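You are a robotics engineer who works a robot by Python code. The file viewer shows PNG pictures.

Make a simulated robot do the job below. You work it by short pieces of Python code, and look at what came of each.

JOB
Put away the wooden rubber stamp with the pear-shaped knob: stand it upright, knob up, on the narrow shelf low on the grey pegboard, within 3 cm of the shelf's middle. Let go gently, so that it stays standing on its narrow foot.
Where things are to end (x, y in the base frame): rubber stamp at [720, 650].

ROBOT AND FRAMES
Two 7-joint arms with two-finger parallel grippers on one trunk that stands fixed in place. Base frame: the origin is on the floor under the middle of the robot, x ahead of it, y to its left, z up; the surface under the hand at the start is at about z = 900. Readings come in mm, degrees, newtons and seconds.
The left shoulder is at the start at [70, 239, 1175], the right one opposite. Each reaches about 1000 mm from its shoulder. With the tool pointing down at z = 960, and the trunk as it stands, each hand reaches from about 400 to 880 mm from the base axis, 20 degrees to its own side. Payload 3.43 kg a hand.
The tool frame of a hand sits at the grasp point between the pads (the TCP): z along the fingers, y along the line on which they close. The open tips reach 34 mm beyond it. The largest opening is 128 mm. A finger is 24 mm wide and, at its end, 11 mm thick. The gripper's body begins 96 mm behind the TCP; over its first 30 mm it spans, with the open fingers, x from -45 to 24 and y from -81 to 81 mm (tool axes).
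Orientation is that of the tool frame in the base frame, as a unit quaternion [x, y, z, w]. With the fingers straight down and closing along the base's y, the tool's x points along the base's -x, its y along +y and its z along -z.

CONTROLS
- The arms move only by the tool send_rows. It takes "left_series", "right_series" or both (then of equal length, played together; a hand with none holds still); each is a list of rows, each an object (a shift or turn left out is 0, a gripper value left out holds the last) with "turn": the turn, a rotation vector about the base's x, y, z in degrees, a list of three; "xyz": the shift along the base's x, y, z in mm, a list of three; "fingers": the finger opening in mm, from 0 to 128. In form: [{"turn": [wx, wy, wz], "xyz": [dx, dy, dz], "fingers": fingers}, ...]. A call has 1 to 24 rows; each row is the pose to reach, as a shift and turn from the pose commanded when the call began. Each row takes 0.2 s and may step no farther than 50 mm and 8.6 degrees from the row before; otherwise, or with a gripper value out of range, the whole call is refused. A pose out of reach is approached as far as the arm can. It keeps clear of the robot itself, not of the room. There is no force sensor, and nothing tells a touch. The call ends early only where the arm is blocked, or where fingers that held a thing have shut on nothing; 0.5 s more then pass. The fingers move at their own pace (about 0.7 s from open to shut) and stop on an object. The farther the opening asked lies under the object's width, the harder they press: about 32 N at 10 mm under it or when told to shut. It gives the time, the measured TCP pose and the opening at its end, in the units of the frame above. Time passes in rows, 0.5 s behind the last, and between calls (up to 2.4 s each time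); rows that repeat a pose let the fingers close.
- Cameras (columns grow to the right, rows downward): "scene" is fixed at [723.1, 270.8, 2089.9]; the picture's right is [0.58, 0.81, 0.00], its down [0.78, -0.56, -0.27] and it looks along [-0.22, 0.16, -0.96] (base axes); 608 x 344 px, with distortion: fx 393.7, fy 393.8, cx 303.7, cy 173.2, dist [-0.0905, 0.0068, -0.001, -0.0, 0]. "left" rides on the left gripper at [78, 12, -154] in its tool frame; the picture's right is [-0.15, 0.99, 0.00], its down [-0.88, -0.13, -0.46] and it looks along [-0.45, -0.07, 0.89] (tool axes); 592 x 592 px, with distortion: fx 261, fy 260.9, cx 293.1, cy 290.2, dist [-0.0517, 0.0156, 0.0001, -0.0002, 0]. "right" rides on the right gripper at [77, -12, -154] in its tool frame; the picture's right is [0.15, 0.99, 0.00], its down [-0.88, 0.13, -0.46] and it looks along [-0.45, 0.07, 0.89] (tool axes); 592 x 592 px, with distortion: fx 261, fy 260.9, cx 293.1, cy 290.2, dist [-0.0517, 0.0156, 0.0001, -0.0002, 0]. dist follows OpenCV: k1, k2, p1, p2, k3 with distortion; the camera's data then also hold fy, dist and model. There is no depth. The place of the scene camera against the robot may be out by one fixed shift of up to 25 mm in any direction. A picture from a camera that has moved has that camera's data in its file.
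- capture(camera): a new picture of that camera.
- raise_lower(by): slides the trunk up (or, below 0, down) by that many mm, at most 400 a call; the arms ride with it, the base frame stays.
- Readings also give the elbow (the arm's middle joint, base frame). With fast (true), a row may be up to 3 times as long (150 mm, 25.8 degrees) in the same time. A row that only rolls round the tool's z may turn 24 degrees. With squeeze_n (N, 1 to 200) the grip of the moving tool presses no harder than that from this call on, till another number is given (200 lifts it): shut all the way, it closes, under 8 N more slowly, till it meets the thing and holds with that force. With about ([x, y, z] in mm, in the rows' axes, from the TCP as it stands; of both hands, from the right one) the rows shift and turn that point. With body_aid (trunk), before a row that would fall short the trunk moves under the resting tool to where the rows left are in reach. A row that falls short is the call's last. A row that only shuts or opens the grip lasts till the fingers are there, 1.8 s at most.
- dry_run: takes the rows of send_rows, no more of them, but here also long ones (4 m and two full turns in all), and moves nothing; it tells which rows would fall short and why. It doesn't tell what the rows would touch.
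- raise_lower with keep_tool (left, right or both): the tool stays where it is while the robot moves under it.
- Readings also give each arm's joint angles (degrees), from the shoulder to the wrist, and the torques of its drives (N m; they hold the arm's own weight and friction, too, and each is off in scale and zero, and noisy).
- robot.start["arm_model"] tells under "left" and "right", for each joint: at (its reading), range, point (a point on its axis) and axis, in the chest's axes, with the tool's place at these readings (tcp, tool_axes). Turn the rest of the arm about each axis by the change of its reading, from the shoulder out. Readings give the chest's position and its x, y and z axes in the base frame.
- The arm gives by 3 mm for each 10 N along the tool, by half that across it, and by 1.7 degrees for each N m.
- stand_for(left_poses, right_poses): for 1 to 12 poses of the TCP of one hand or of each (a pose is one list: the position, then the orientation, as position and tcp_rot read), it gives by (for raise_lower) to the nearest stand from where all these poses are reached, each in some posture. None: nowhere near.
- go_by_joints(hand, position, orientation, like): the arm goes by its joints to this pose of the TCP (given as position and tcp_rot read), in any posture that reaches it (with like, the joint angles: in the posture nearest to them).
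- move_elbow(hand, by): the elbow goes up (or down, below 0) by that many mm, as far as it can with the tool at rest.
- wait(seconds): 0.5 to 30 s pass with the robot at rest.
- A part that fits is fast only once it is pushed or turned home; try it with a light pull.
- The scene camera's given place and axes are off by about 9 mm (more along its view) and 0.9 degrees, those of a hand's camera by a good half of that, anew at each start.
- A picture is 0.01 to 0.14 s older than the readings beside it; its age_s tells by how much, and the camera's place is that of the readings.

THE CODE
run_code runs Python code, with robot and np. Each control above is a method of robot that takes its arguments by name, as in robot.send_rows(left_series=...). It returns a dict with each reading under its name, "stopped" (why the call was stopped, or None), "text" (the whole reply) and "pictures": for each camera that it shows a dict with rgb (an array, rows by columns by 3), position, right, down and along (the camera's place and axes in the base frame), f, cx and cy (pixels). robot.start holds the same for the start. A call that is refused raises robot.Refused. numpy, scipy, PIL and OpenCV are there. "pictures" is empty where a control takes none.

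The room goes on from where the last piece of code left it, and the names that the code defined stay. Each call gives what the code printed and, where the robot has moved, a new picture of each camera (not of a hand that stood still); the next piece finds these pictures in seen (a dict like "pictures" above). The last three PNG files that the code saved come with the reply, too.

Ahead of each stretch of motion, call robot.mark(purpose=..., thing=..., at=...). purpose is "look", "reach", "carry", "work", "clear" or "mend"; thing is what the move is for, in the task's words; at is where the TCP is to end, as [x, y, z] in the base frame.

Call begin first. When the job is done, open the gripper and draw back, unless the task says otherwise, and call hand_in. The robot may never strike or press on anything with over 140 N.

Request:
begin()

```text
The code runs in /workdir/runs/start0.
time_s: 0.0
left_position: [450.3, 553.1, 1478.1]
left_tcp_rot: [0.0, 1.0, 0.0, 0.0]
left_grip_width: 127.8
left_joint angles: [153.0, 5.9, 110.0, 47.1, 26.0, 115.0, 123.4]
left_joint torques: [15.15, -8.38, -3.05, -6.64, -0.03, -0.01, 0.0]
left_elbow: [271.3, 313.8, 1546.6]
right_position: [437.8, 62.6, 1482.0]
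right_tcp_rot: [0.0, 1.0, 0.0, 0.0]
right_grip_width: 128.1
right_joint angles: [153.2, -3.4, -106.5, 50.7, -27.6, 115.0, -120.7]
right_joint torques: [14.7, 8.07, 3.27, -6.09, -0.01, -0.03, -0.02]
right_elbow: [269.4, -183.1, 1552.8]
trunk travel left (down, up): [-655.0, 285.0]
chest position: [3.9, 0.9, 1174.5]
chest axes: [[1.0, 0.0, -0.0031], [0.0, 1.0, -0.0015], [0.0031, 0.0015, 1.0]]
at 0 s; pictures: scene, right, left
```

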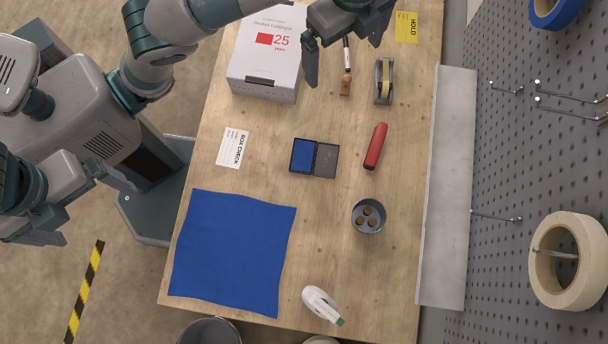

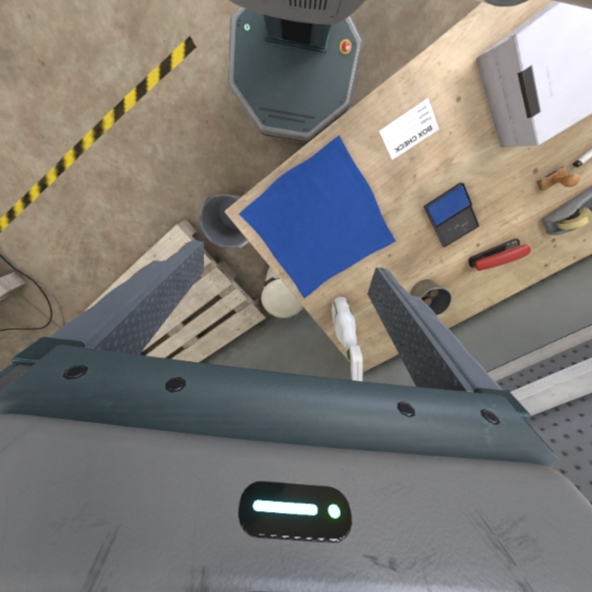

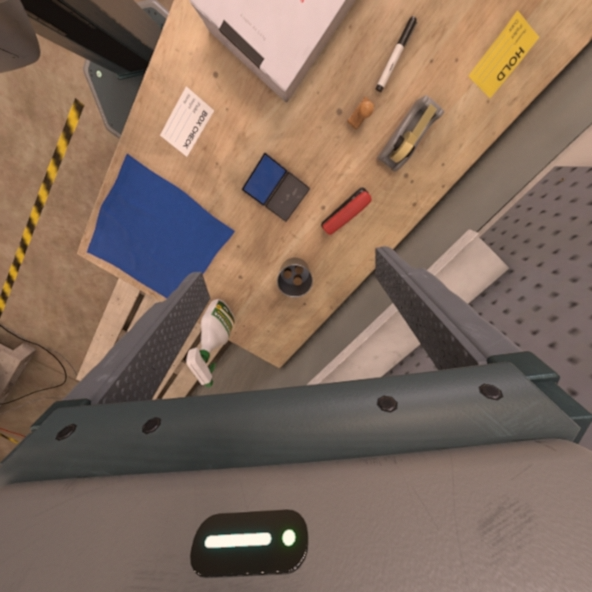

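```python
import cv2, pickle
from PIL import Image
from scipy.spatial.transform import Rotation as Rot
S=robot.start
print(S.keys())
for k,p in S['pictures'].items():
    print(k,{a:(b if a!='rgb' else b.shape) for a,b in p.items()})
print(S['arm_model'])
P0=S['pictures']
def crop(p,x0,y0,x1,y1,s,name,grid=True):
    im=p['rgb'][y0:y1,x0:x1]
    im=cv2.resize(im,None,fx=s,fy=s,interpolation=cv2.INTER_CUBIC).copy()
    if grid:
        st=10 if (x1-x0)<=150 else (20 if (x1-x0)<=300 else 50)
        for x in range((x0+st-1)//st*st,x1,st):
            X=int((x-x0+.5)*s); cv2.line(im,(X,0),(X,8),(0,255,0),1); cv2.putText(im,str(x),(X-12,20),0,.4,(0,255,0),1)
        for y in range((y0+st-1)//st*st,y1,st):
            Y=int((y-y0+.5)*s); cv2.line(im,(0,Y),(8,Y),(0,255,0),1); cv2.putText(im,str(y),(10,Y+4),0,.4,(0,255,0),1)
    Image.fromarray(im).save(name)
crop(P0['scene'],315,50,385,110,14,'a.png')
crop(P0['left'],330,80,400,140,14,'b.png')
crop(P0['right'],522,150,592,210,14,'c.png')
```

```text
dict_keys(['stopped', 'text', 'time_s', 'left_position', 'left_tcp_rot', 'left_grip_width', 'left_joint angles', 'left_joint torques', 'left_elbow', 'right_position', 'right_tcp_rot', 'right_grip_width', 'right_joint angles', 'right_joint torques', 'right_elbow', 'trunk travel left (down, up)', 'chest position', 'chest axes', 'pictures', 'arm_model'])
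scene {'position': array([ 723.1,  270.8, 2089.9]), 'right': array([0.5801, 0.8145, 0.    ]), 'down': array([ 0.7848, -0.559 , -0.2674]), 'along': array([-0.2178,  0.1552, -0.9636]), 'f': 393.7, 'cx': 303.7, 'cy': 173.2, 'fy': 393.8, 'dist': array([-0.0905,  0.0068, -0.001 , -0.    ,  0.    ]), 'model': 'radial', 'age_s': 0.066, 'rgb': (344, 608, 3)}
right {'position': array([ 361.2,   53.1, 1636.1]), 'right': array([-1.469e-01,  9.891e-01, -5.000e-04]), 'down': array([0.8804, 0.131 , 0.4557]), 'along': array([ 0.4508,  0.0666, -0.8902]), 'f': 261.0, 'cx': 293.1, 'cy': 290.2, 'fy': 260.9, 'dist': array([-0.0517,  0.0156,  0.0001, -0.0002,  0.    ]), 'model': 'radial', 'age_s': 0.025, 'rgb': (592, 592, 3)}
left {'position': array([ 371.4,  562.7, 1632.4]), 'right': array([1.466e-01, 9.892e-01, 2.000e-04]), 'down': array([ 0.88  , -0.1305,  0.4567]), 'along': array([ 0.4518, -0.0668, -0.8897]), 'f': 261.0, 'cx': 293.1, 'cy': 290.2, 'fy': 260.9, 'dist': array([-0.0517,  0.0156,  0.0001, -0.0002,  0.    ]), 'model': 'radial', 'age_s': 0.021, 'rgb': (592, 592, 3)}
{'left': {'at': [153.01, 5.93, 109.99, 47.14, 25.99, 115.02, 123.41], 'range': [[-66.0, 170.0], [-23.0, 147.0], [-147.0, 147.0], [2.0, 144.0], [-164.0, 164.0], [-115.0, 115.0], [-172.0, 172.0]], 'point': [[66.4, 161.6, 0.8], [66.4, 237.7, 0.9], [124.0, 250.8, 115.0], [267.1, 311.9, 373.4], [325.6, 374.9, 446.1], [439.3, 547.7, 544.2], [439.6, 547.9, 489.2]], 'axis': [[0.0, -1.0, -0.0015], [-0.8925, -0.0007, 0.4511], [-0.4487, -0.102, -0.8878], [-0.8546, 0.3395, 0.3929], [-0.4967, -0.7548, -0.4284], [-0.8345, 0.5511, -0.0033], [-0.0061, -0.0032, 1.0]], 'slides': [False, False, False, False, False, False, False], 'tcp': [440.7, 548.4, 308.2], 'tool_axes': [[-1.0, 0.0006, -0.0061], [0.0006, 1.0, 0.0032], [0.0061, 0.0032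, -1.0]]}, 'right': {'at': [153.16, -3.4, -106.49, 50.74, -27.61, 115.0, -120.71], 'range': [[-66.0, 170.0], [-23.0, 147.0], [-147.0, 147.0], [2.0, 144.0], [-164.0, 164.0], [-115.0, 115.0], [-172.0, 172.0]], 'point': [[66.4, -165.0, 0.3], [66.4, -241.2, 0.2], [123.9, -233.7, 114.9], [265.7, -185.1, 376.6], [321.9, -119.6, 448.9], [427.2, 58.5, 546.8], [427.6, 58.7, 491.8]], 'axis': [[0.0, -1.0, -0.0015], [0.8936, 0.0007, -0.4488], [0.448, 0.058, 0.8921], [-0.8644, 0.2828, 0.4157], [0.4602, 0.7781, 0.4276], [-0.8599, 0.5105, -0.0036], [0.0059, 0.0029, -1.0]], 'slides': [False, False, False, False, False, False, False], 'tcp': [428.6, 59.2, 310.8], 'tool_axes': [[-1.0, -0.0002, -0.0059], [-0.0003, 1.0, 0.0029], [0.0059, 0.0029, -1.0]]}}
at 0 s; pictures: a.png, b.png, c.png
```

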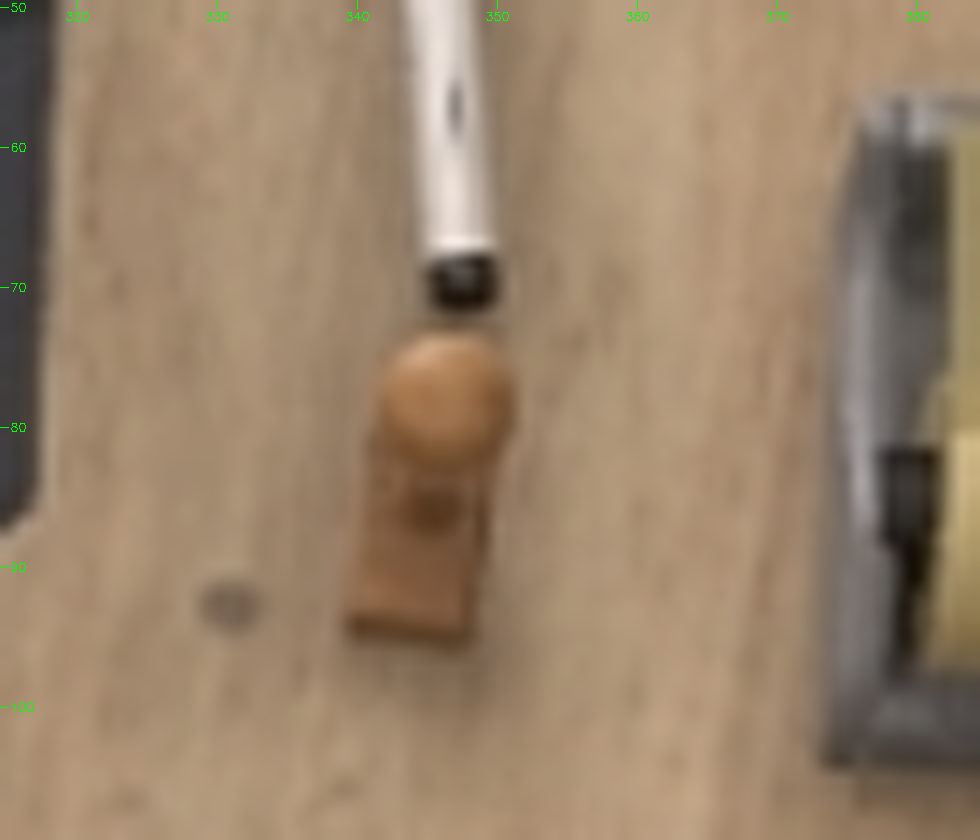

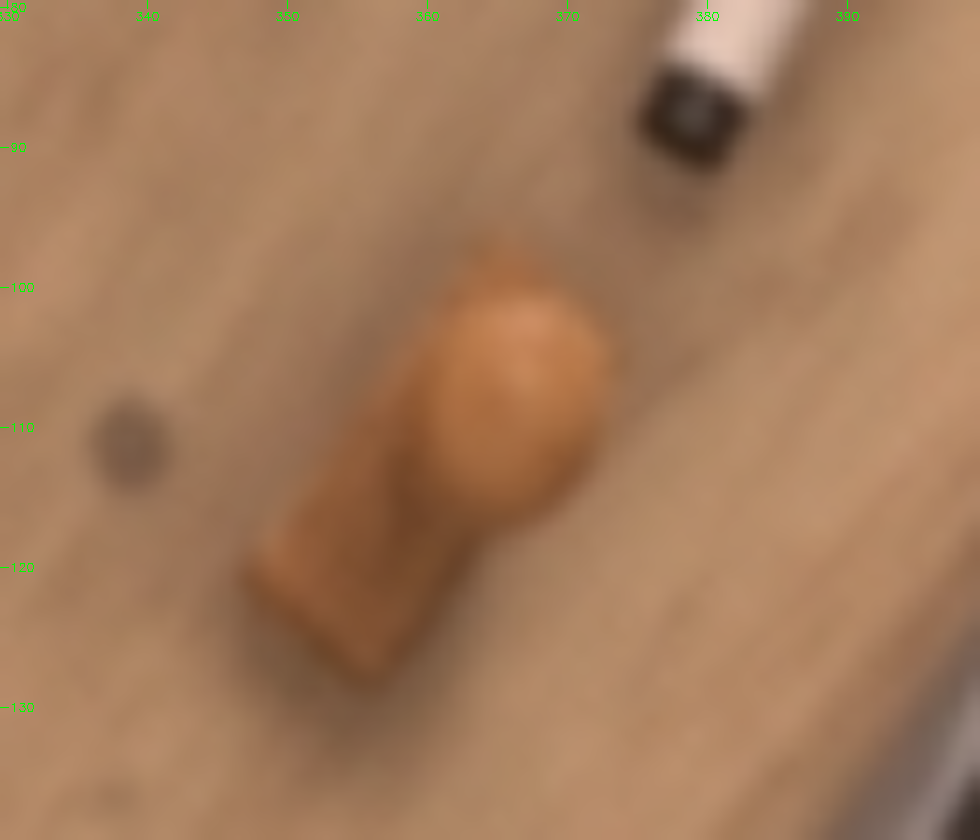

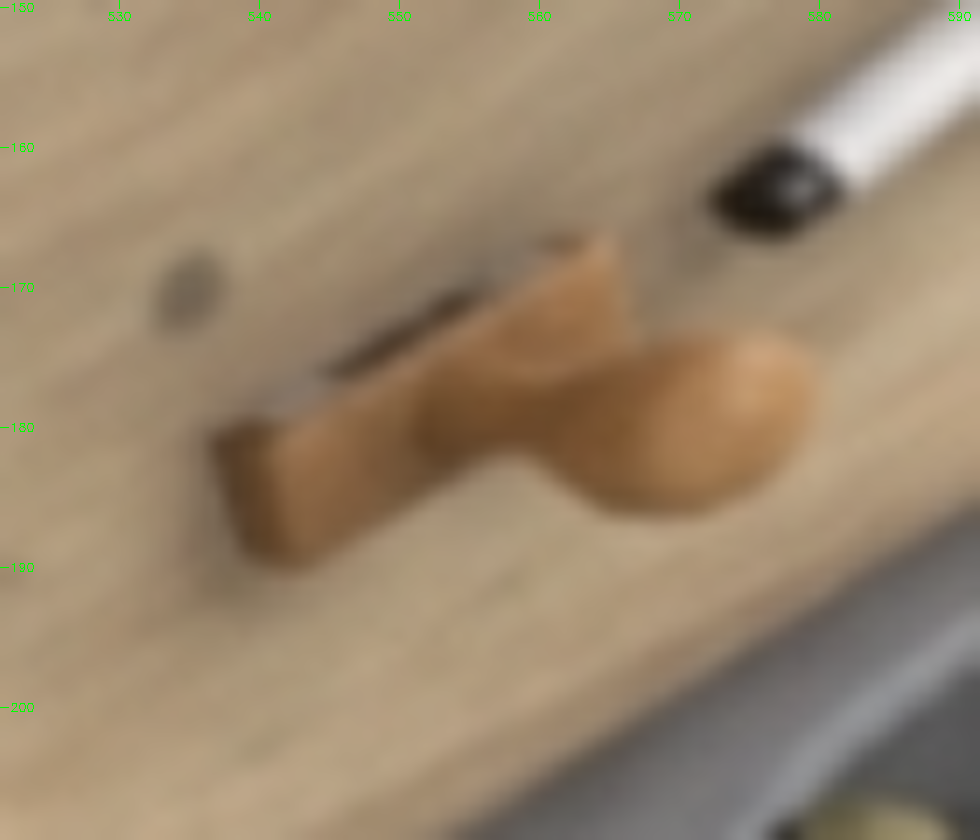

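```python
def K(p): return np.array([[p['f'],0,p['cx']],[0,p['fy'],p['cy']],[0,0,1.]])
def Rm(p): return np.array([p['right'],p['down'],p['along']]).T
def ray(p,u,v):
    n=cv2.undistortPointsIter(np.array([[[u,v]]],float),K(p),np.array(p['dist']),None,None,(3,100,1e-9))[0,0]
    d=Rm(p)@np.array([n[0],n[1],1]); return np.array(p['position'],float),d/np.linalg.norm(d)
def onz(p,u,v,z):
    o,d=ray(p,u,v); return o+d*(z-o[2])/d[2]
def proj(p,X):
    X=np.atleast_2d(np.array(X,float)); c=(X-p['position'])@Rm(p)
    return cv2.projectPoints(c,np.zeros(3),np.zeros(3),K(p),np.array(p['dist']))[0][:,0]
def tri(obs):
    A=np.zeros((3,3));b=np.zeros(3);rs=[ray(*o) for o in obs]
    for o,d in rs:
        M=np.eye(3)-np.outer(d,d);A+=M;b+=M@o
    X=np.linalg.solve(A,b)
    return X.round(1),[round(float(np.linalg.norm(np.cross(X-o,d))),1) for o,d in rs]
np.set_printoptions(suppress=True,precision=2,linewidth=150)
s,l,r=P0['scene'],P0['left'],P0['right']
print('knot',tri([(s,330.9,92.6),(l,338.7,111.2),(r,535,170.4)]),tri([(l,338.7,111.2),(r,535,170.4)]))
print('marker end',tri([(s,347.5,69.5),(l,379,88),(r,577,163)]))
print('knob',tri([(s,346.4,78),(l,366.5,108),(r,570.5,179.8)]),tri([(l,366.5,108),(r,570.5,179.8)]))
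print('c1',tri([(s,339.3,93.5),(l,347.5,120.5),(r,540.5,180.5)]))
print('c2',tri([(s,347.8,94.5),(l,356,128.3),(r,542.5,190)]))
print('c3',tri([(l,364.7,96),(r,564.5,166)]))
crop(s,400,0,608,344,4,'a.png')
crop(l,292,150,592,450,4,'b.png')
crop(r,442,290,592,490,6,'c.png')
```

```text
knot (array([286.2, 687.5, 908.1]), [7.9, 4.2, 4.0]) (array([287.5, 683.7, 906.8]), [0.0, 0.0])
marker end (array([253.4, 781.2, 914.6]), [9.2, 5.2, 4.2])
knob (array([296. , 737.9, 966. ]), [8.3, 4.0, 4.8]) (array([297.6, 734.1, 964.3]), [1.2, 1.2])
c1 (array([308.6, 704.4, 920.3]), [7.1, 4.3, 3.1])
c2 (array([328.2, 723.9, 920.5]), [8.1, 4.5, 3.9])
c3 (array([267.5, 742.1, 920.5]), [0.2, 0.2])
at 0 s; pictures: a.png, b.png, c.png
```

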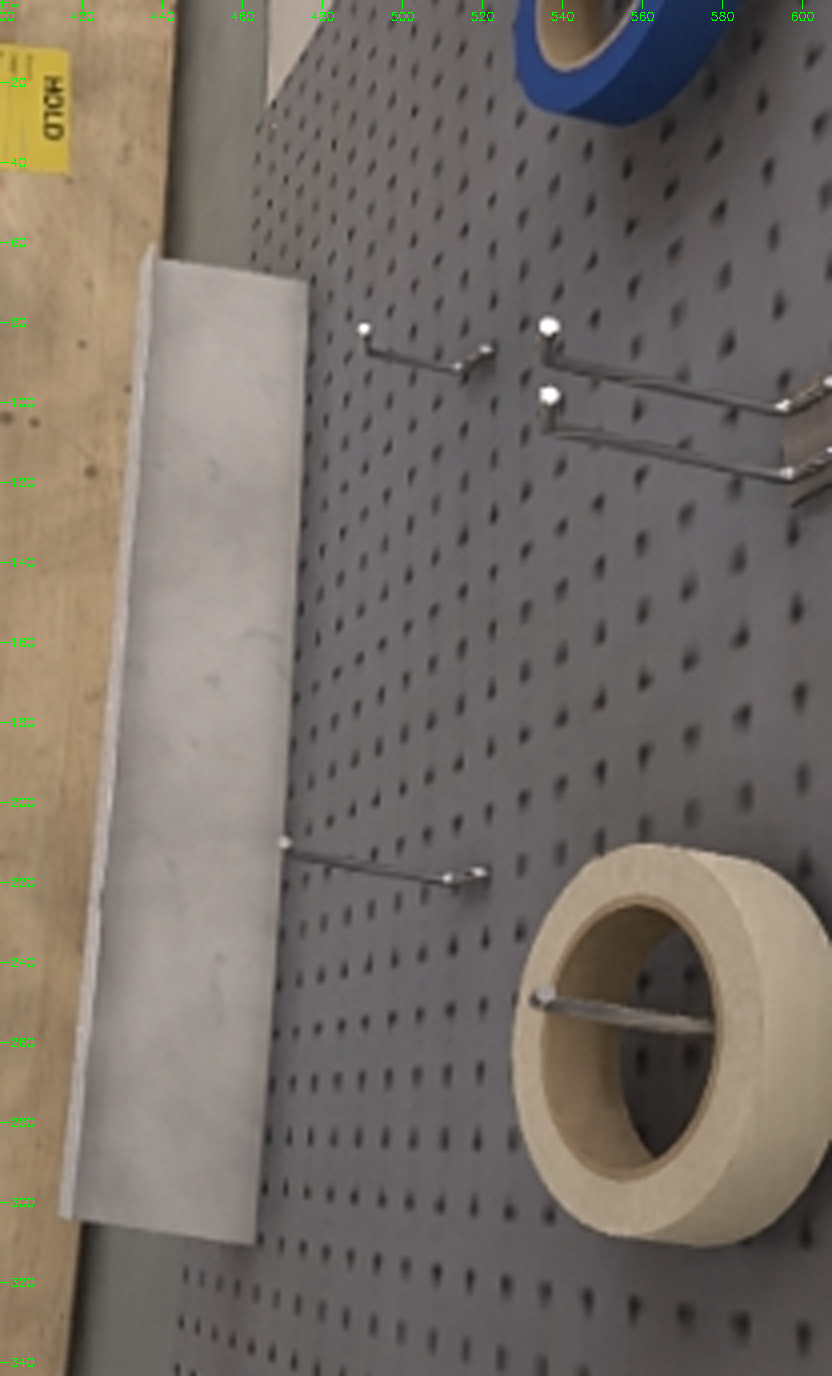

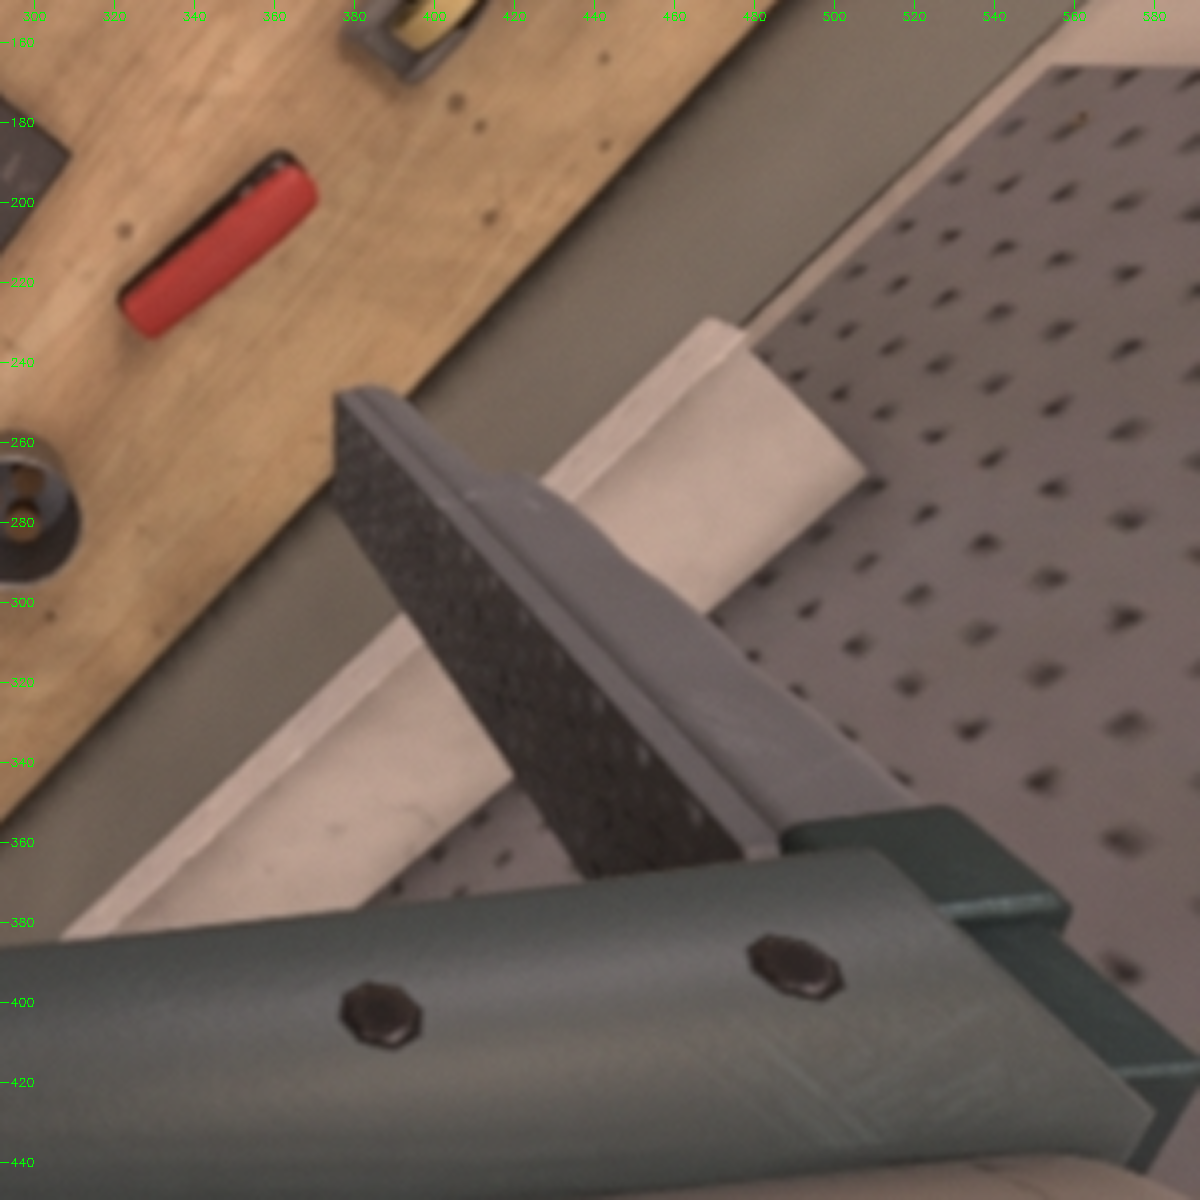

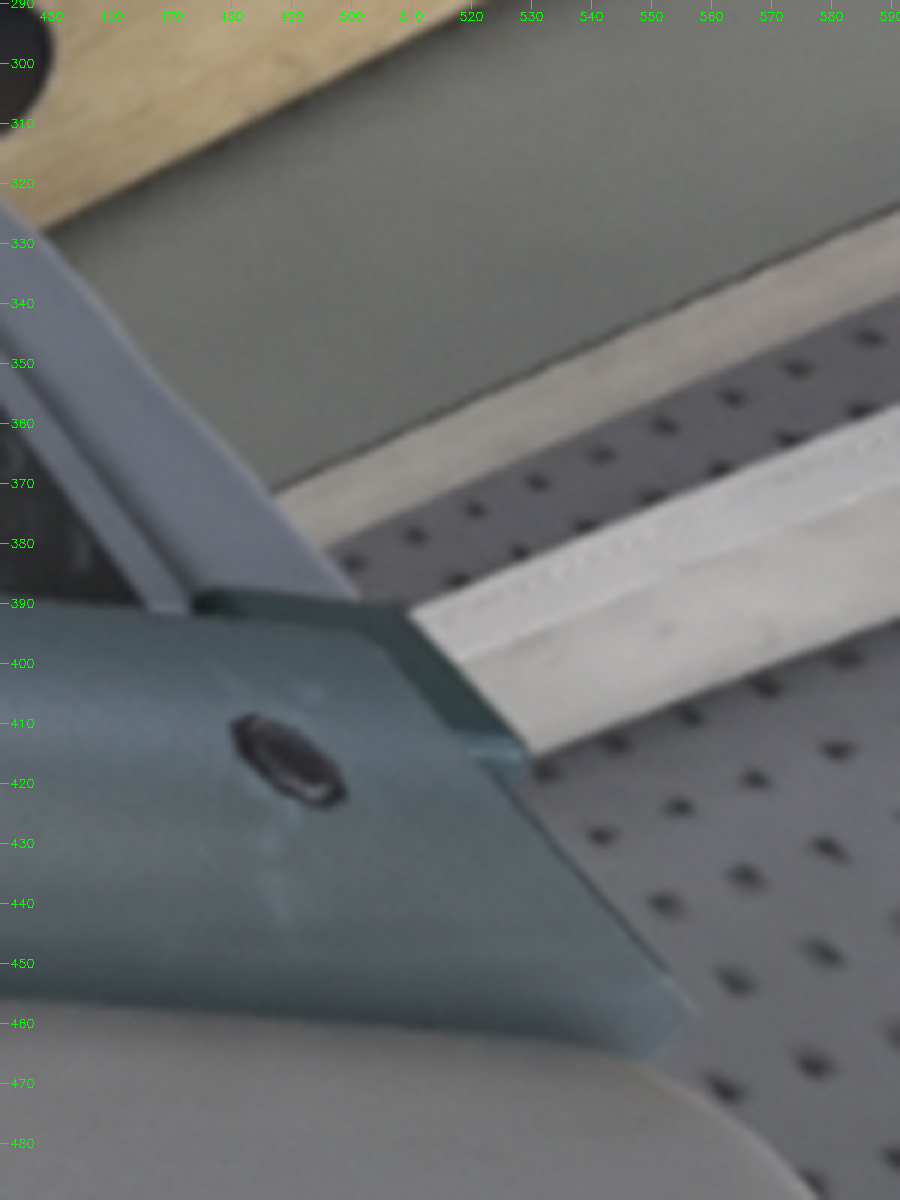

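```python
print('back corner',tri([(s,476.3,69.8),(l,508.5,267)]))
print('lip top',tri([(s,438.8,64),(l,477.5,233.5)]))
print('lip bottom',tri([(s,437.3,60),(l,469,228)]))
print('smudge',tri([(s,452.5,169.3),(l,375.5,357),(r,552.5,394.3)]),tri([(l,375.5,357),(r,552.5,394.3)]))
print('smudge2',tri([(s,464,157.7),(l,393,351.5),(r,568.5,394.7)]),tri([(l,393,351.5),(r,568.5,394.7)]))
crop(s,150,0,450,344,4,'a.png')
crop(l,70,0,370,380,3,'b.png')
crop(r,292,0,592,380,3,'c.png')
```

```text
back corner (array([ 569. ,  883.1, 1264.3]), [7.3, 7.3])
lip top (array([ 505.1,  817.6, 1268.5]), [4.6, 4.6])
lip bottom (array([ 496.2,  811. , 1271.2]), [12.2, 12.2])
smudge (array([ 720.2,  671.1, 1260.9]), [6.7, 5.2, 2.8]) (array([ 717.3,  665.2, 1262.5]), [1.4, 1.4])
smudge2 (array([ 715.2,  706.9, 1260.7]), [10.0, 8.2, 2.3]) (array([ 710.4,  697.2, 1263.5]), [0.2, 0.2])
at 0 s; pictures: a.png, b.png, c.png
```

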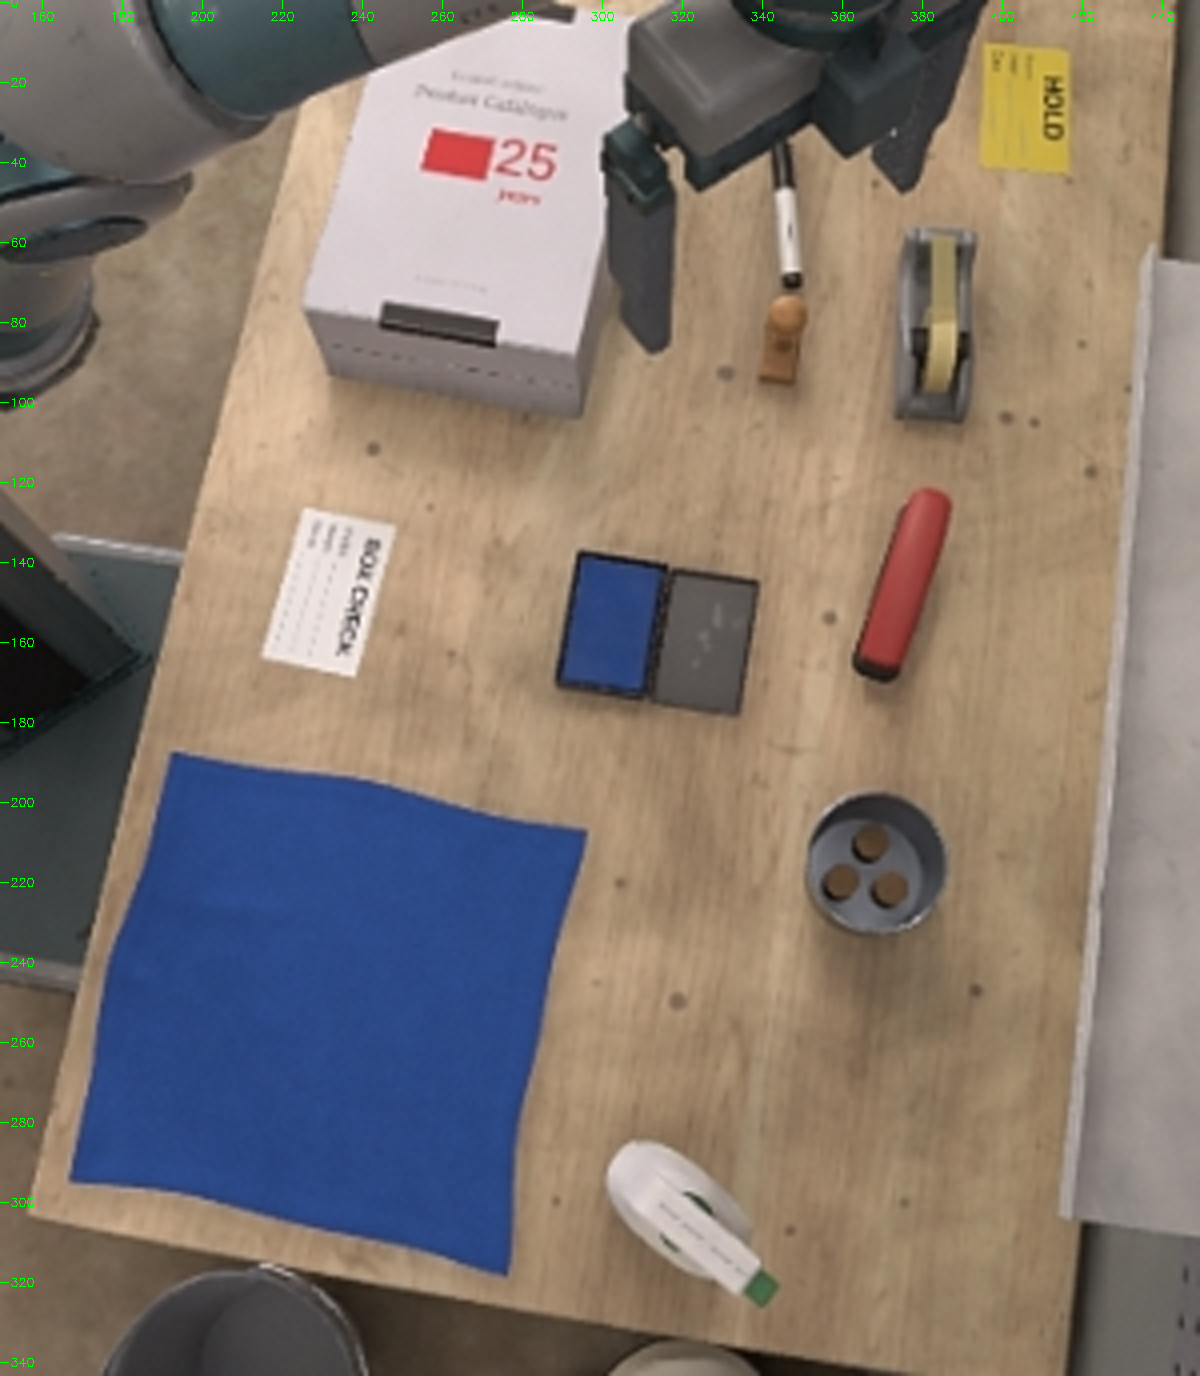

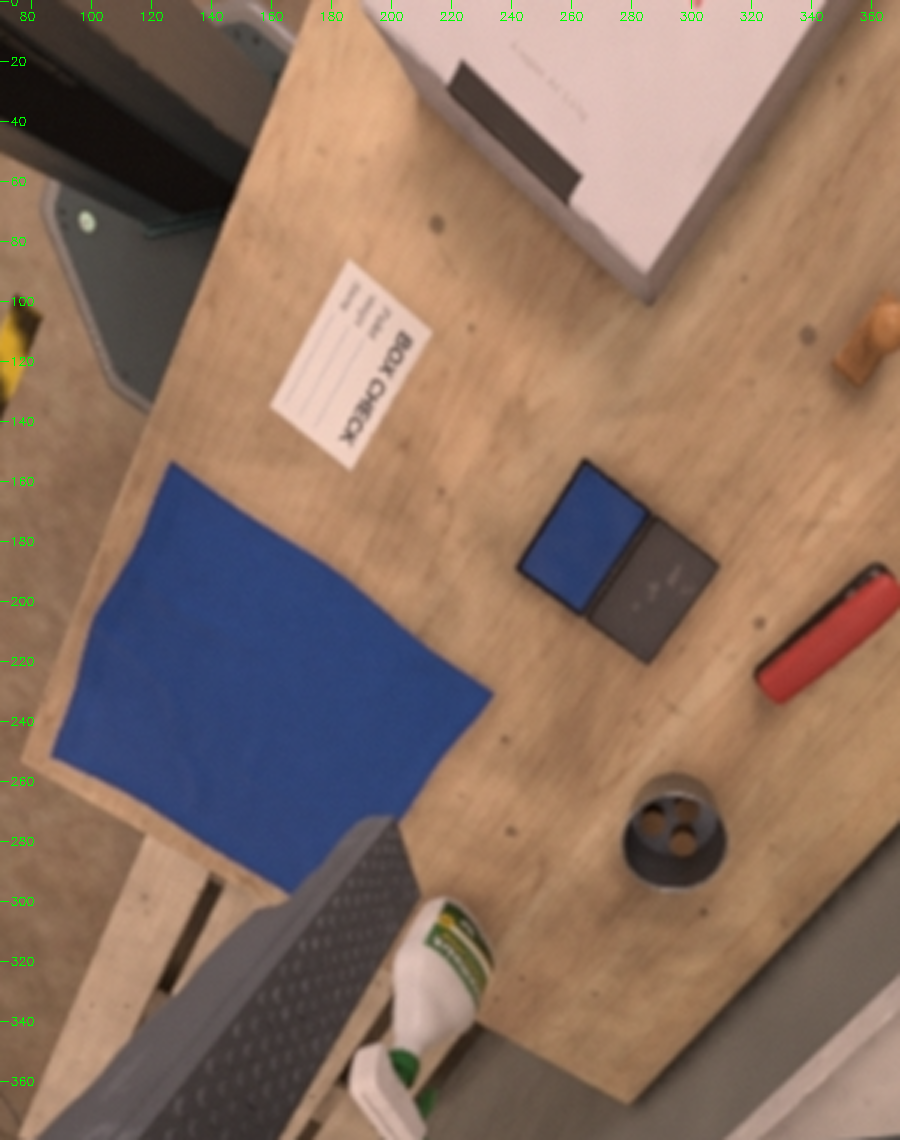

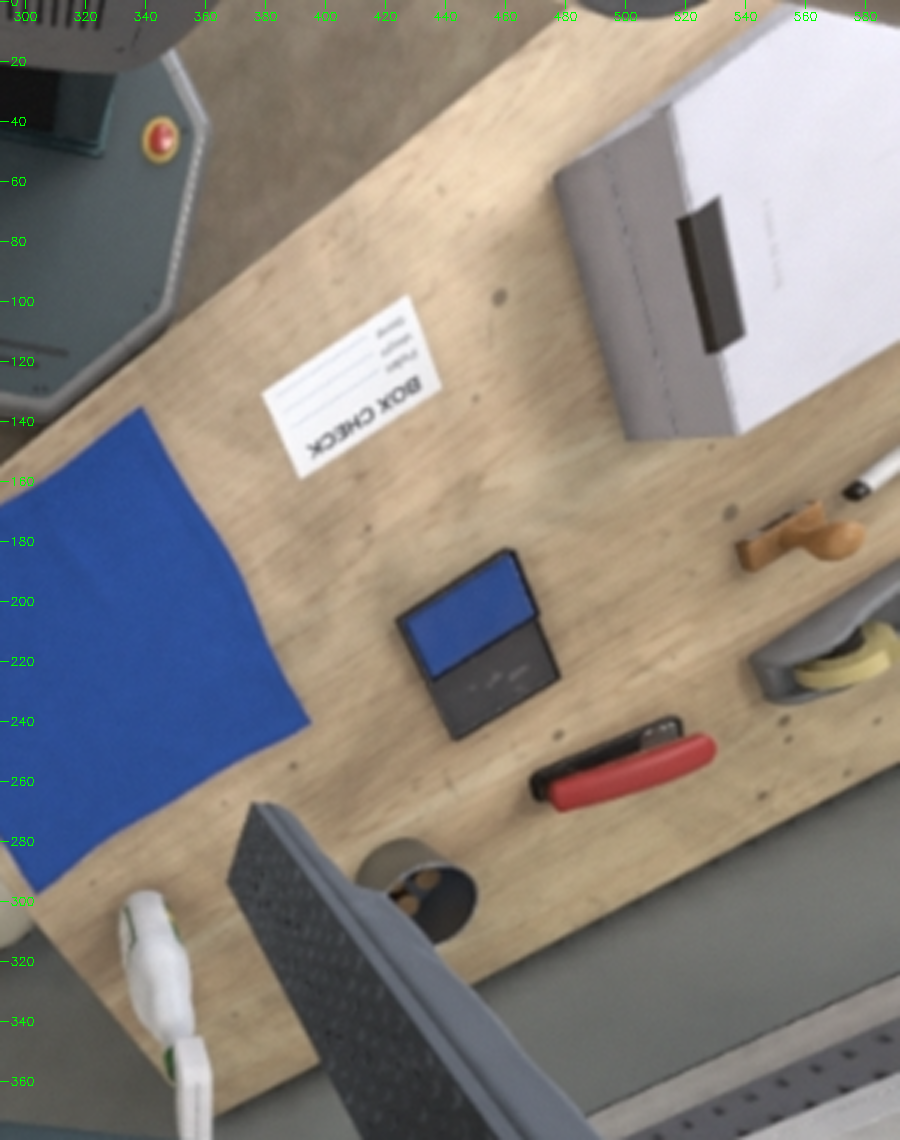

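```python
from scipy.optimize import least_squares
def gray(p): return cv2.cvtColor(p['rgb'],cv2.COLOR_RGB2GRAY).astype(np.float32)
def blob(p,u,v,w=4):
    g=gray(p);x0,y0=int(round(u)),int(round(v))
    ys,xs=np.mgrid[max(0,y0-w):min(g.shape[0],y0+w+1),max(0,x0-w):min(g.shape[1],x0+w+1)];I=g[ys,xs]
    f=lambda q:(q[0]+q[5]*(xs-x0)+q[6]*(ys-y0)-q[1]*np.exp(-((xs-q[2])**2+(ys-q[3])**2)/(2*q[4]**2))-I).ravel()
    q=least_squares(f,[np.median(I),30,u,v,w/3,0,0]).x
    return (q[2],q[3]) if np.hypot(q[2]-u,q[3]-v)<w*.7 else (u,v)
def corner(p,u,v,w=3):
    c=cv2.cornerSubPix(gray(p),np.array([[[u,v]]],np.float32),(w,w),(-1,-1),(3,40,.001))[0,0];return (float(c[0]),float(c[1]))
sc=lambda X,Y:(150+X/4-.5,Y/4-.5); lc=lambda X,Y:(70+X/3-.5,Y/3-.5); rc=lambda X,Y:(292+X/3-.5,Y/3-.5)
lb=lambda X,Y:(292+X/4-.5,150+Y/4-.5)
IM={'s0':s,'l0':l,'r0':r}
OBS={} # name -> {img:(u,v)}
TAB=set()
def add(n,kind,tab=False,w=None,**kw):
    for k,uv in kw.items():
        f={'b':blob,'c':corner,'n':lambda p,u,v,w=0:(u,v)}[kind]
        OBS.setdefault(n,{})[k]=f(IM[k],*uv) if w is None else f(IM[k],*uv,w=w)
    if tab:TAB.add(n)
add('k1','b',1,s0=sc(726,373),l0=lc(808,335),r0=rc(730,513))
add('k2','b',1,s0=sc(374,449),l0=lc(437,224),r0=rc(499,298))
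add('k3','b',1,s0=sc(829,618),l0=lc(760,623),r0=rc(558,735))
add('k4','b',1,s0=sc(620,883),l0=lc(505,740),r0=rc(293,766))
add('k5','b',1,s0=sc(678,1001),l0=lc(511,831))
add('k6','b',1,s0=sc(976,991),l0=lc(704,912))
add('k7','b',1,s0=sc(1006,417),l0=lb(456,102),r0=rc(784,721))
add('k8','b',1,s0=sc(1091,471),l0=lb(490,217),r0=rc(762,796))
add('k9','b',1,s0=sc(1082,344),l0=lb(604,58),r0=rc(877,721))
add('k10','b',1,s0=sc(430,507),l0=lc(471,328),r0=rc(476,399))
add('p1','c',1,s0=sc(304,508),l0=lc(349,259),r0=rc(408,295))
add('p2','c',1,s0=sc(396,526),l0=lc(433,332),r0=rc(442,388))
add('p3','c',1,s0=sc(354,677),l0=lc(351,471),r0=rc(301,479))
add('p4','c',1,s0=sc(261,657),l0=lc(270,405),r0=rc(262,394))
add('cl1','c',0,s0=sc(172,752),l0=lc(172,461),r0=rc(142,407))
add('cl2','c',0,s0=sc(587,830),l0=lc(495,693),r0=rc(311,722))
add('cl3','c',0,s0=sc(508,1276),r0=rc(37,894))
add('ink','c',0,s0=sc(739,714),l0=lc(648,663),r0=rc(456,741))
add('sm1','b',0,s0=(452.5,169.3),l0=(375.5,357),r0=(552.5,394.3))
add('shb','n',0,s0=(476.3,69.8),l0=(508.5,267))
add('boxtop','n',0,s0=sc(577,353),l0=lc(648,277),r0=rc(738,433))
add('knob','n',0,s0=(346.4,78),l0=(366.5,108),r0=(570.5,179.8))
def corr(p,q):
    R=Rm(p); R2=R@Rot.from_rotvec(np.radians(q[3:6])).as_matrix()
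    o=dict(p);o['position']=np.array(p['position'])+R@q[:3];o['right'],o['down'],o['along']=R2.T;return o
def BA(verbose=True):
    global CAL,PTS,ZT
    names=[n for n in OBS if len(OBS[n])>1]
    X0=np.array([tri([(IM[k],*uv) for k,uv in OBS[n].items()])[0] for n in names])
    idx={k:[i for i,n in enumerate(names) if k in OBS[n]] for k in IM}
    uv={k:np.array([OBS[names[i]][k] for i in idx[k]]) for k in IM}
    ti=[i for i,n in enumerate(names) if n in TAB]
    def f(x,parts=False):
        c={'s':x[:6],'l':x[6:12],'r':x[12:18]};X=x[19:].reshape(-1,3)
        rs={k:(proj(corr(IM[k],c[k[0]]),X[idx[k]])-uv[k]) for k in IM if idx[k]}
        if parts:return rs
        return np.concatenate([v.ravel()/.4 for v in rs.values()]+[x[:3]/12,x[3:6]/.55,x[6:9]/3,x[9:12]/.3,x[12:15]/3,x[15:18]/.3,(X[ti,2]-x[18])/.4,[(x[18]-900)/6]])
    o=least_squares(f,np.r_[np.zeros(18),900,X0.ravel()],loss='soft_l1',f_scale=2);x=o.x
    CAL={'s':x[:6],'l':x[6:12],'r':x[12:18]};PTS=dict(zip(names,x[19:].reshape(-1,3)));ZT=x[18]
    sd=np.sqrt(np.diag(np.linalg.inv(o.jac.T@o.jac)))
    print(CAL,'table',ZT,sd[18])
    rs=f(x,True)
    if verbose:
        for i,n in enumerate(names):print(n,PTS[n].round(1),sd[19+3*i:22+3*i].round(1),{k:round(float(np.linalg.norm(rs[k][idx[k].index(i)])),1) for k in OBS[n]})
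BA()
C=lambda k:corr(IM[k],CAL[k[0]])
zs=PTS['sm1'][2]
for n,uv in dict(backL=(476.3,69.8),backR=(463,310.5),frontL=(438.8,64),frontR=(418.5,304)).items():print(n,onz(C('s0'),*uv,zs))
```

```text
{'s': array([-0.27, -3.87, 19.6 , -0.33, -0.14,  0.39]), 'l': array([ 1.2 , -0.83,  0.53,  0.1 ,  0.15,  0.16]), 'r': array([-1.65,  1.11, -1.09, -0.  ,  0.08, -0.07])} table 900.9920062003723 4.768085457679169
k1 [286.6 689.5 901. ] [3.4 4.2 4.8] {'s0': 0.1, 'l0': 0.1, 'r0': 0.1}
k2 [172.9 418.4 901. ] [3.4 3.2 4.8] {'s0': 0.1, 'l0': 0.1, 'r0': 0.1}
k3 [502.4 628.6 901. ] [3.4 3.9 4.8] {'s0': 0.1, 'l0': 0.0, 'r0': 0.1}
k4 [575.3 374.6 901. ] [3.4 3.1 4.8] {'s0': 0.1, 'l0': 0.1, 'r0': 0.1}
k5 [670.8 357.4 901. ] [3.8 3.2 4.8] {'s0': 0.0, 'l0': 0.0}
k6 [794.4 539.5 901. ] [4.4 3.8 4.8] {'s0': 0.1, 'l0': 0.1}
k7 [451.9 851.8 901. ] [3.6 5.1 4.8] {'s0': 0.0, 'l0': 0.1, 'r0': 0.1}
k8 [529.1 877.3 901. ] [3.8 5.3 4.8] {'s0': 0.1, 'l0': 0.0, 'r0': 0.1}
k9 [437.4 946.5 901. ] [3.8 5.8 4.8] {'s0': 0.0, 'l0': 0.0, 'r0': 0.0}
k10 [242.1 427.7 901. ] [3.2 3.2 4.8] {'s0': 0.1, 'l0': 0.1, 'r0': 0.0}
p1 [182.7 345.2 901. ] [3.3 3.1 4.8] {'s0': 0.1, 'l0': 0.1, 'r0': 0.1}
p2 [239.6 396.4 901. ] [3.2 3.1 4.8] {'s0': 0.2, 'l0': 0.1, 'r0': 0.2}
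p3 [324.5 301.4 901. ] [3.1 3.  4.8] {'s0': 0.1, 'l0': 0.0, 'r0': 0.1}
p4 [267.9 250.4 901. ] [3.1 3.  4.8] {'s0': 0.2, 'l0': 0.1, 'r0': 0.2}
cl1 [292.5 154.3 903.6] [3.2 3.1 5.4] {'s0': 0.1, 'l0': 0.1, 'r0': 0.1}
cl2 [528.6 376.8 904.9] [3.2 3.1 5.1] {'s0': 0.2, 'l0': 0.1, 'r0': 0.0}
cl3 [756.4 145.1 903.9] [4.1 3.3 5.9] {'s0': 0.1, 'r0': 0.1}
ink [525.  522.9 907.5] [3.3 3.5 5.1] {'s0': 0.3, 'l0': 0.2, 'r0': 0.2}
sm1 [ 718.   667.6 1262.1] [3.7 3.6 3. ] {'s0': 0.1, 'l0': 0.1, 'r0': 0.0}
shb [ 568.8  878.8 1261. ] [3.5 4.9 3.8] {'s0': 0.2, 'l0': 0.1}
boxtop [ 249.9  569.4 1012.5] [3.2 3.4 4.3] {'s0': 0.4, 'l0': 0.9, 'r0': 0.8}
knob [295.8 739.3 959.3] [3.4 4.3 4.9] {'s0': 0.3, 'l0': 0.4, 'r0': 0.8}
backL [ 569.12  877.39 1262.11]
backR [ 951.7   492.97 1262.11]
frontL [ 506.04  813.41 1262.11]
frontR [ 887.57  428.87 1262.11]
at 0 s; pictures: none, as the robot has not moved
```

```python
N=np.array([1,1,0])/2**.5; T=np.array([-1,1,0])/2**.5; Z=np.array([0,0,1.])
ntz=lambda X:np.array([X@N,X@T,X[2]]).round(1)
def onpl(p,u,v,n,c):
    o,d=ray(p,u,v);return o+d*(c-o@n)/(d@n)
cs,cl,cr=C('s0'),C('l0'),C('r0')
for n,(b,tp) in dict(h1=((513,219.5),(470.5,210)),h2=((515,92),(490.3,81.5)),h3=((597,101),(536.5,81)),h4=((598,118),(536.7,98))).items():
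    B=onpl(cs,*b,N,1020);print(n,ntz(B),ntz(onpl(cs,*tp,T,B@T)), ntz(onz(cs,*tp,B[2]+12)))
print('roll',ntz(onpl(cs,590,214,N,1015)),ntz(onpl(cs,555,30,N,1015)))
print('lip',ntz(tri([(cs,437.5,60.2),(cl,477,232)])[0]),tri([(cs,437.5,60.2),(cl,477,232)])[1],ntz(tri([(cs,434.7,64.5),(cl,469,228)])[0]))
print('target',ntz(np.array([720,650,1262.])),'knob',ntz(PTS['knob']),'box',ntz(PTS['boxtop']),ntz(onz(cl,*lc(826,0),1012.5)))
for n,o in dict(c1=[(cs,339.3,93.5),(cl,347.5,120.5),(cr,540.5,180.5)],c2=[(cs,347.8,94.5),(cl,356,128.3),(cr,542.5,190)],c3=[(cl,364.7,96),(cr,564.5,166)]).items():print(n,ntz(tri(o)[0]),tri(o)[1])
def ori(head,tilt):
    h=np.array([np.cos(np.radians(head)),np.sin(np.radians(head)),0]);a=np.radians(tilt)
    z=h*np.sin(a)-Z*np.cos(a);x=h*np.cos(a)+Z*np.sin(a);return Rot.from_matrix(np.array([x,np.cross(z,x),z]).T)
R0=Rot.from_quat(S['left_tcp_rot']);p0=np.array(S['left_position'])
def ease(n,a=.25):
    t=np.arange(1,n+1)/n;v=1/(1-a)
    return np.where(t<a,v*t*t/(2*a),np.where(t>1-a,1-v*(1-t)**2/(2*a),v*(t-a/2)))
def mkrows(p0,R0,poses,fing=None):
    rows=[]
    for i,(p,R) in enumerate(poses):
        d={'xyz':[float(v) for v in p-p0],'turn':[float(v) for v in np.degrees((R*R0.inv()).as_rotvec())]}
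        if fing is not None:d['fingers']=float(fing[i])
        rows.append(d)
    return rows
def line(p0,R0,p1,R1,n,a=.25):
    w=(R1*R0.inv()).as_rotvec();return [(p0+(p1-p0)*u,Rot.from_rotvec(w*u)*R0) for u in ease(n,a)]
RG=ori(45,45);G=np.array([295.8,739.3,962]);pre=G-N*50+Z*90
poses=line(p0,R0,pre,RG,22,.2)
rows=mkrows(p0,R0,poses,128+(70-128)*ease(22))
print(robot.dry_run(left_series=rows)['text'])
W=[poses[i] for i in range(1,22,2)]+[(G,RG),(G+Z*120,RG),(np.array([480,660,1300.]),RG),(np.array([650,580,1370.]),RG),(np.array([720,650,1360.]),RG),(np.array([720,650,1322.]),RG)]
d=robot.dry_run(left_series=mkrows(p0,R0,W));print(d)
crop(s,0,0,200,260,5,'a.png');crop(s,220,0,420,100,6,'b.png')
```

```text
h1 [1020.  -168.1 1450.3] [ 940.  -168.1 1471.1] [ 943.5 -166.  1462.3]
h2 [1020.    62.9 1450.7] [ 965.1   62.9 1471.3] [ 968.9   68.2 1462.7]
h3 [1020.   -53.4 1656.1] [ 930.6  -53.4 1675.5] [ 934.9  -48.6 1668.1]
h4 [1020.  -76. 1656.] [ 929.8  -76.  1676.6] [ 934.8  -70.9 1668. ]
roll [1015.  -192.1 1642.2] [1015.    98.6 1585. ]
lip [ 926.2  219.5 1273.3] [0.1, 0.1] [ 926.   220.3 1253.1]
target [ 968.7  -49.5 1262. ] knob [731.9 313.6 959.3] box [ 579.3  226.  1012.5] [ 585.1  395.1 1012.5]
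c1 [717.1 280.7 914.7] [0.5, 0.4, 0.8]
c2 [744.6 280.3 915.4] [0.4, 0.4, 0.5]
c3 [716.7 340.5 915.7] [0.1, 0.1]
every row is in reach
{'stopped': None, 'text': 'every row is in reach', 'every row is in reach': '', 'pictures': {}}
at 0 s; pictures: scene, a.png, b.png
```

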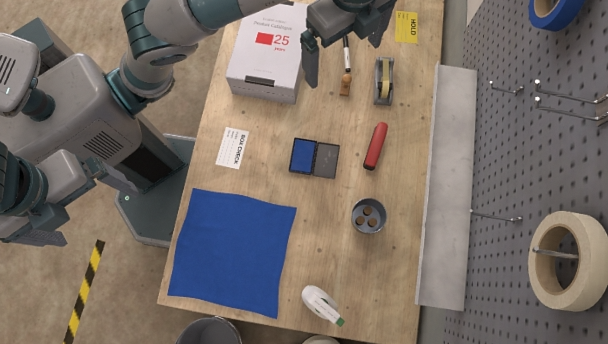

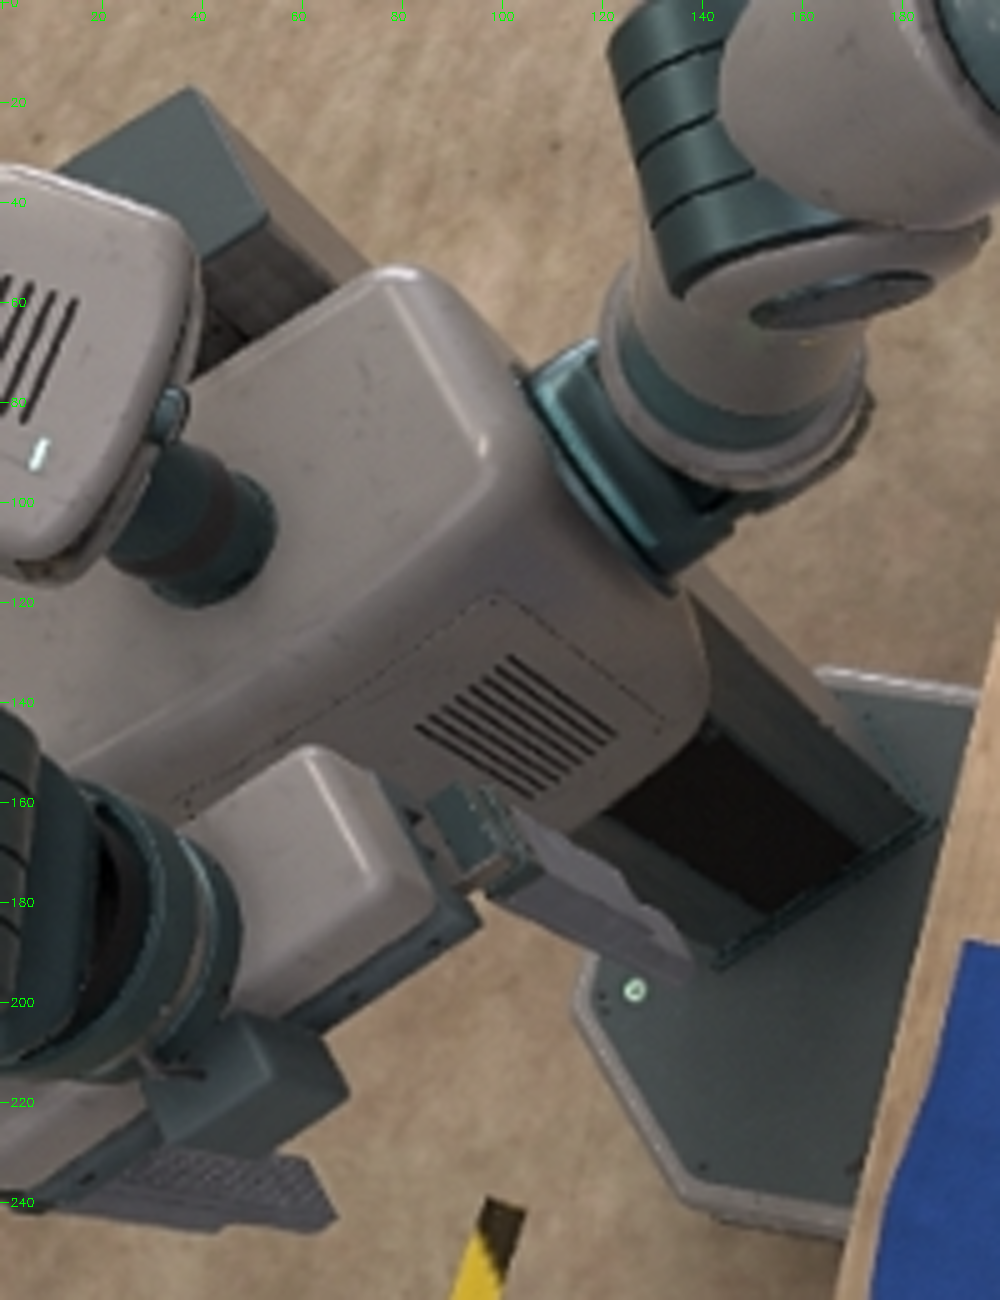

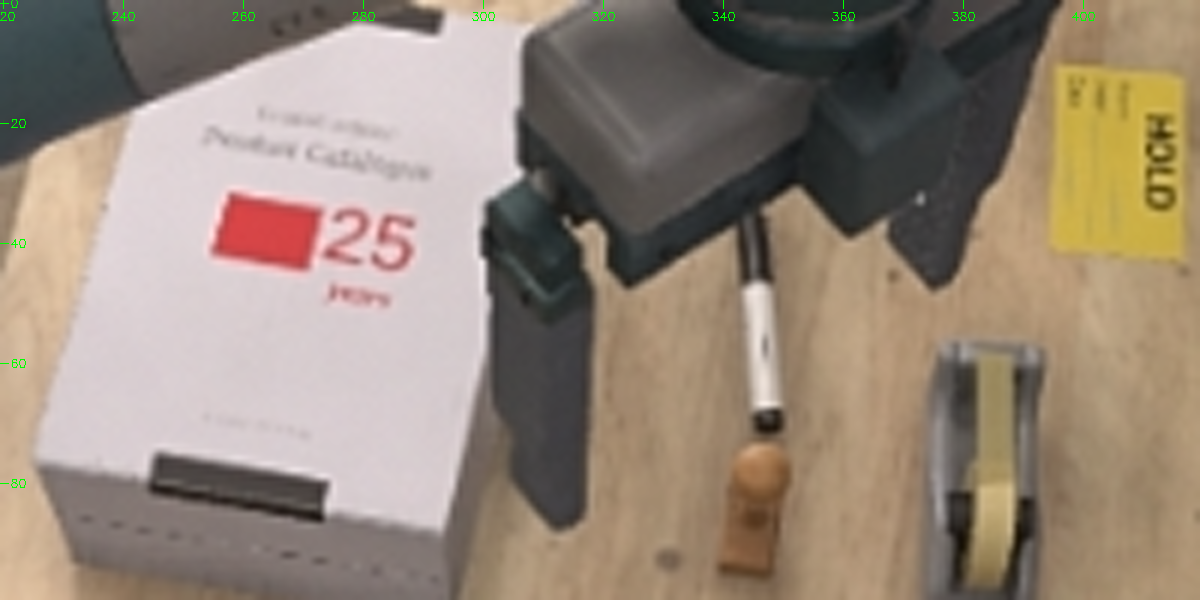

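```python
RG=ori(45,40);pre=G-N*50+Z*80
poses=line(p0,R0,pre,RG,22,.2)
rows=mkrows(p0,R0,poses,np.linspace(128,66,17)[1:].tolist()+[66]*6)
d=robot.dry_run(left_series=rows);print(d['text'])
assert 'every row is in reach' in d['text']
robot.mark(purpose='reach',thing='wooden rubber stamp',at=[float(v) for v in G])
o=robot.send_rows(left_series=rows);print(o['text'])
cmdp,cmdR=pre.copy(),RG
print(pre,RG.as_quat())
```

```text
every row is in reach
time_s: 6.5
left_position: [258.2, 701.6, 1043.9]
left_tcp_rot: [0.869, 0.359, 0.316, -0.13]
left_grip_width: 66.5
left_joint angles: [149.6, 23.1, 98.0, 134.6, 115.6, 50.1, -135.9]
left_joint torques: [9.76, -13.71, -4.31, -4.41, 0.31, 0.58, 0.02]
left_elbow: [267.6, 437.7, 1500.9]
right_position: [437.7, 62.5, 1481.7]
right_tcp_rot: [0.0, 1.0, -0.001, -0.001]
right_grip_width: 128.1
right_joint angles: [153.1, -3.3, -106.5, 50.8, -27.7, 115.0, -120.7]
right_joint torques: [15.31, 8.15, 3.21, -6.03, -0.04, -0.06, -0.04]
right_elbow: [268.7, -185.7, 1551.0]
left joints allow a turn about the tool's z of: [70.0, -320.0]
trunk travel left (down, up): [-655.0, 285.0]
chest position: [2.6, 3.2, 1175.0]
chest axes: [[1.0, 0.0, -0.0026], [0.0, 1.0, -0.0019], [0.0026, 0.0019, 1.0]]
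[ 260.44  703.94 1042.  ] [ 0.87  0.36  0.32 -0.13]
at 6 s; pictures: scene, left
```

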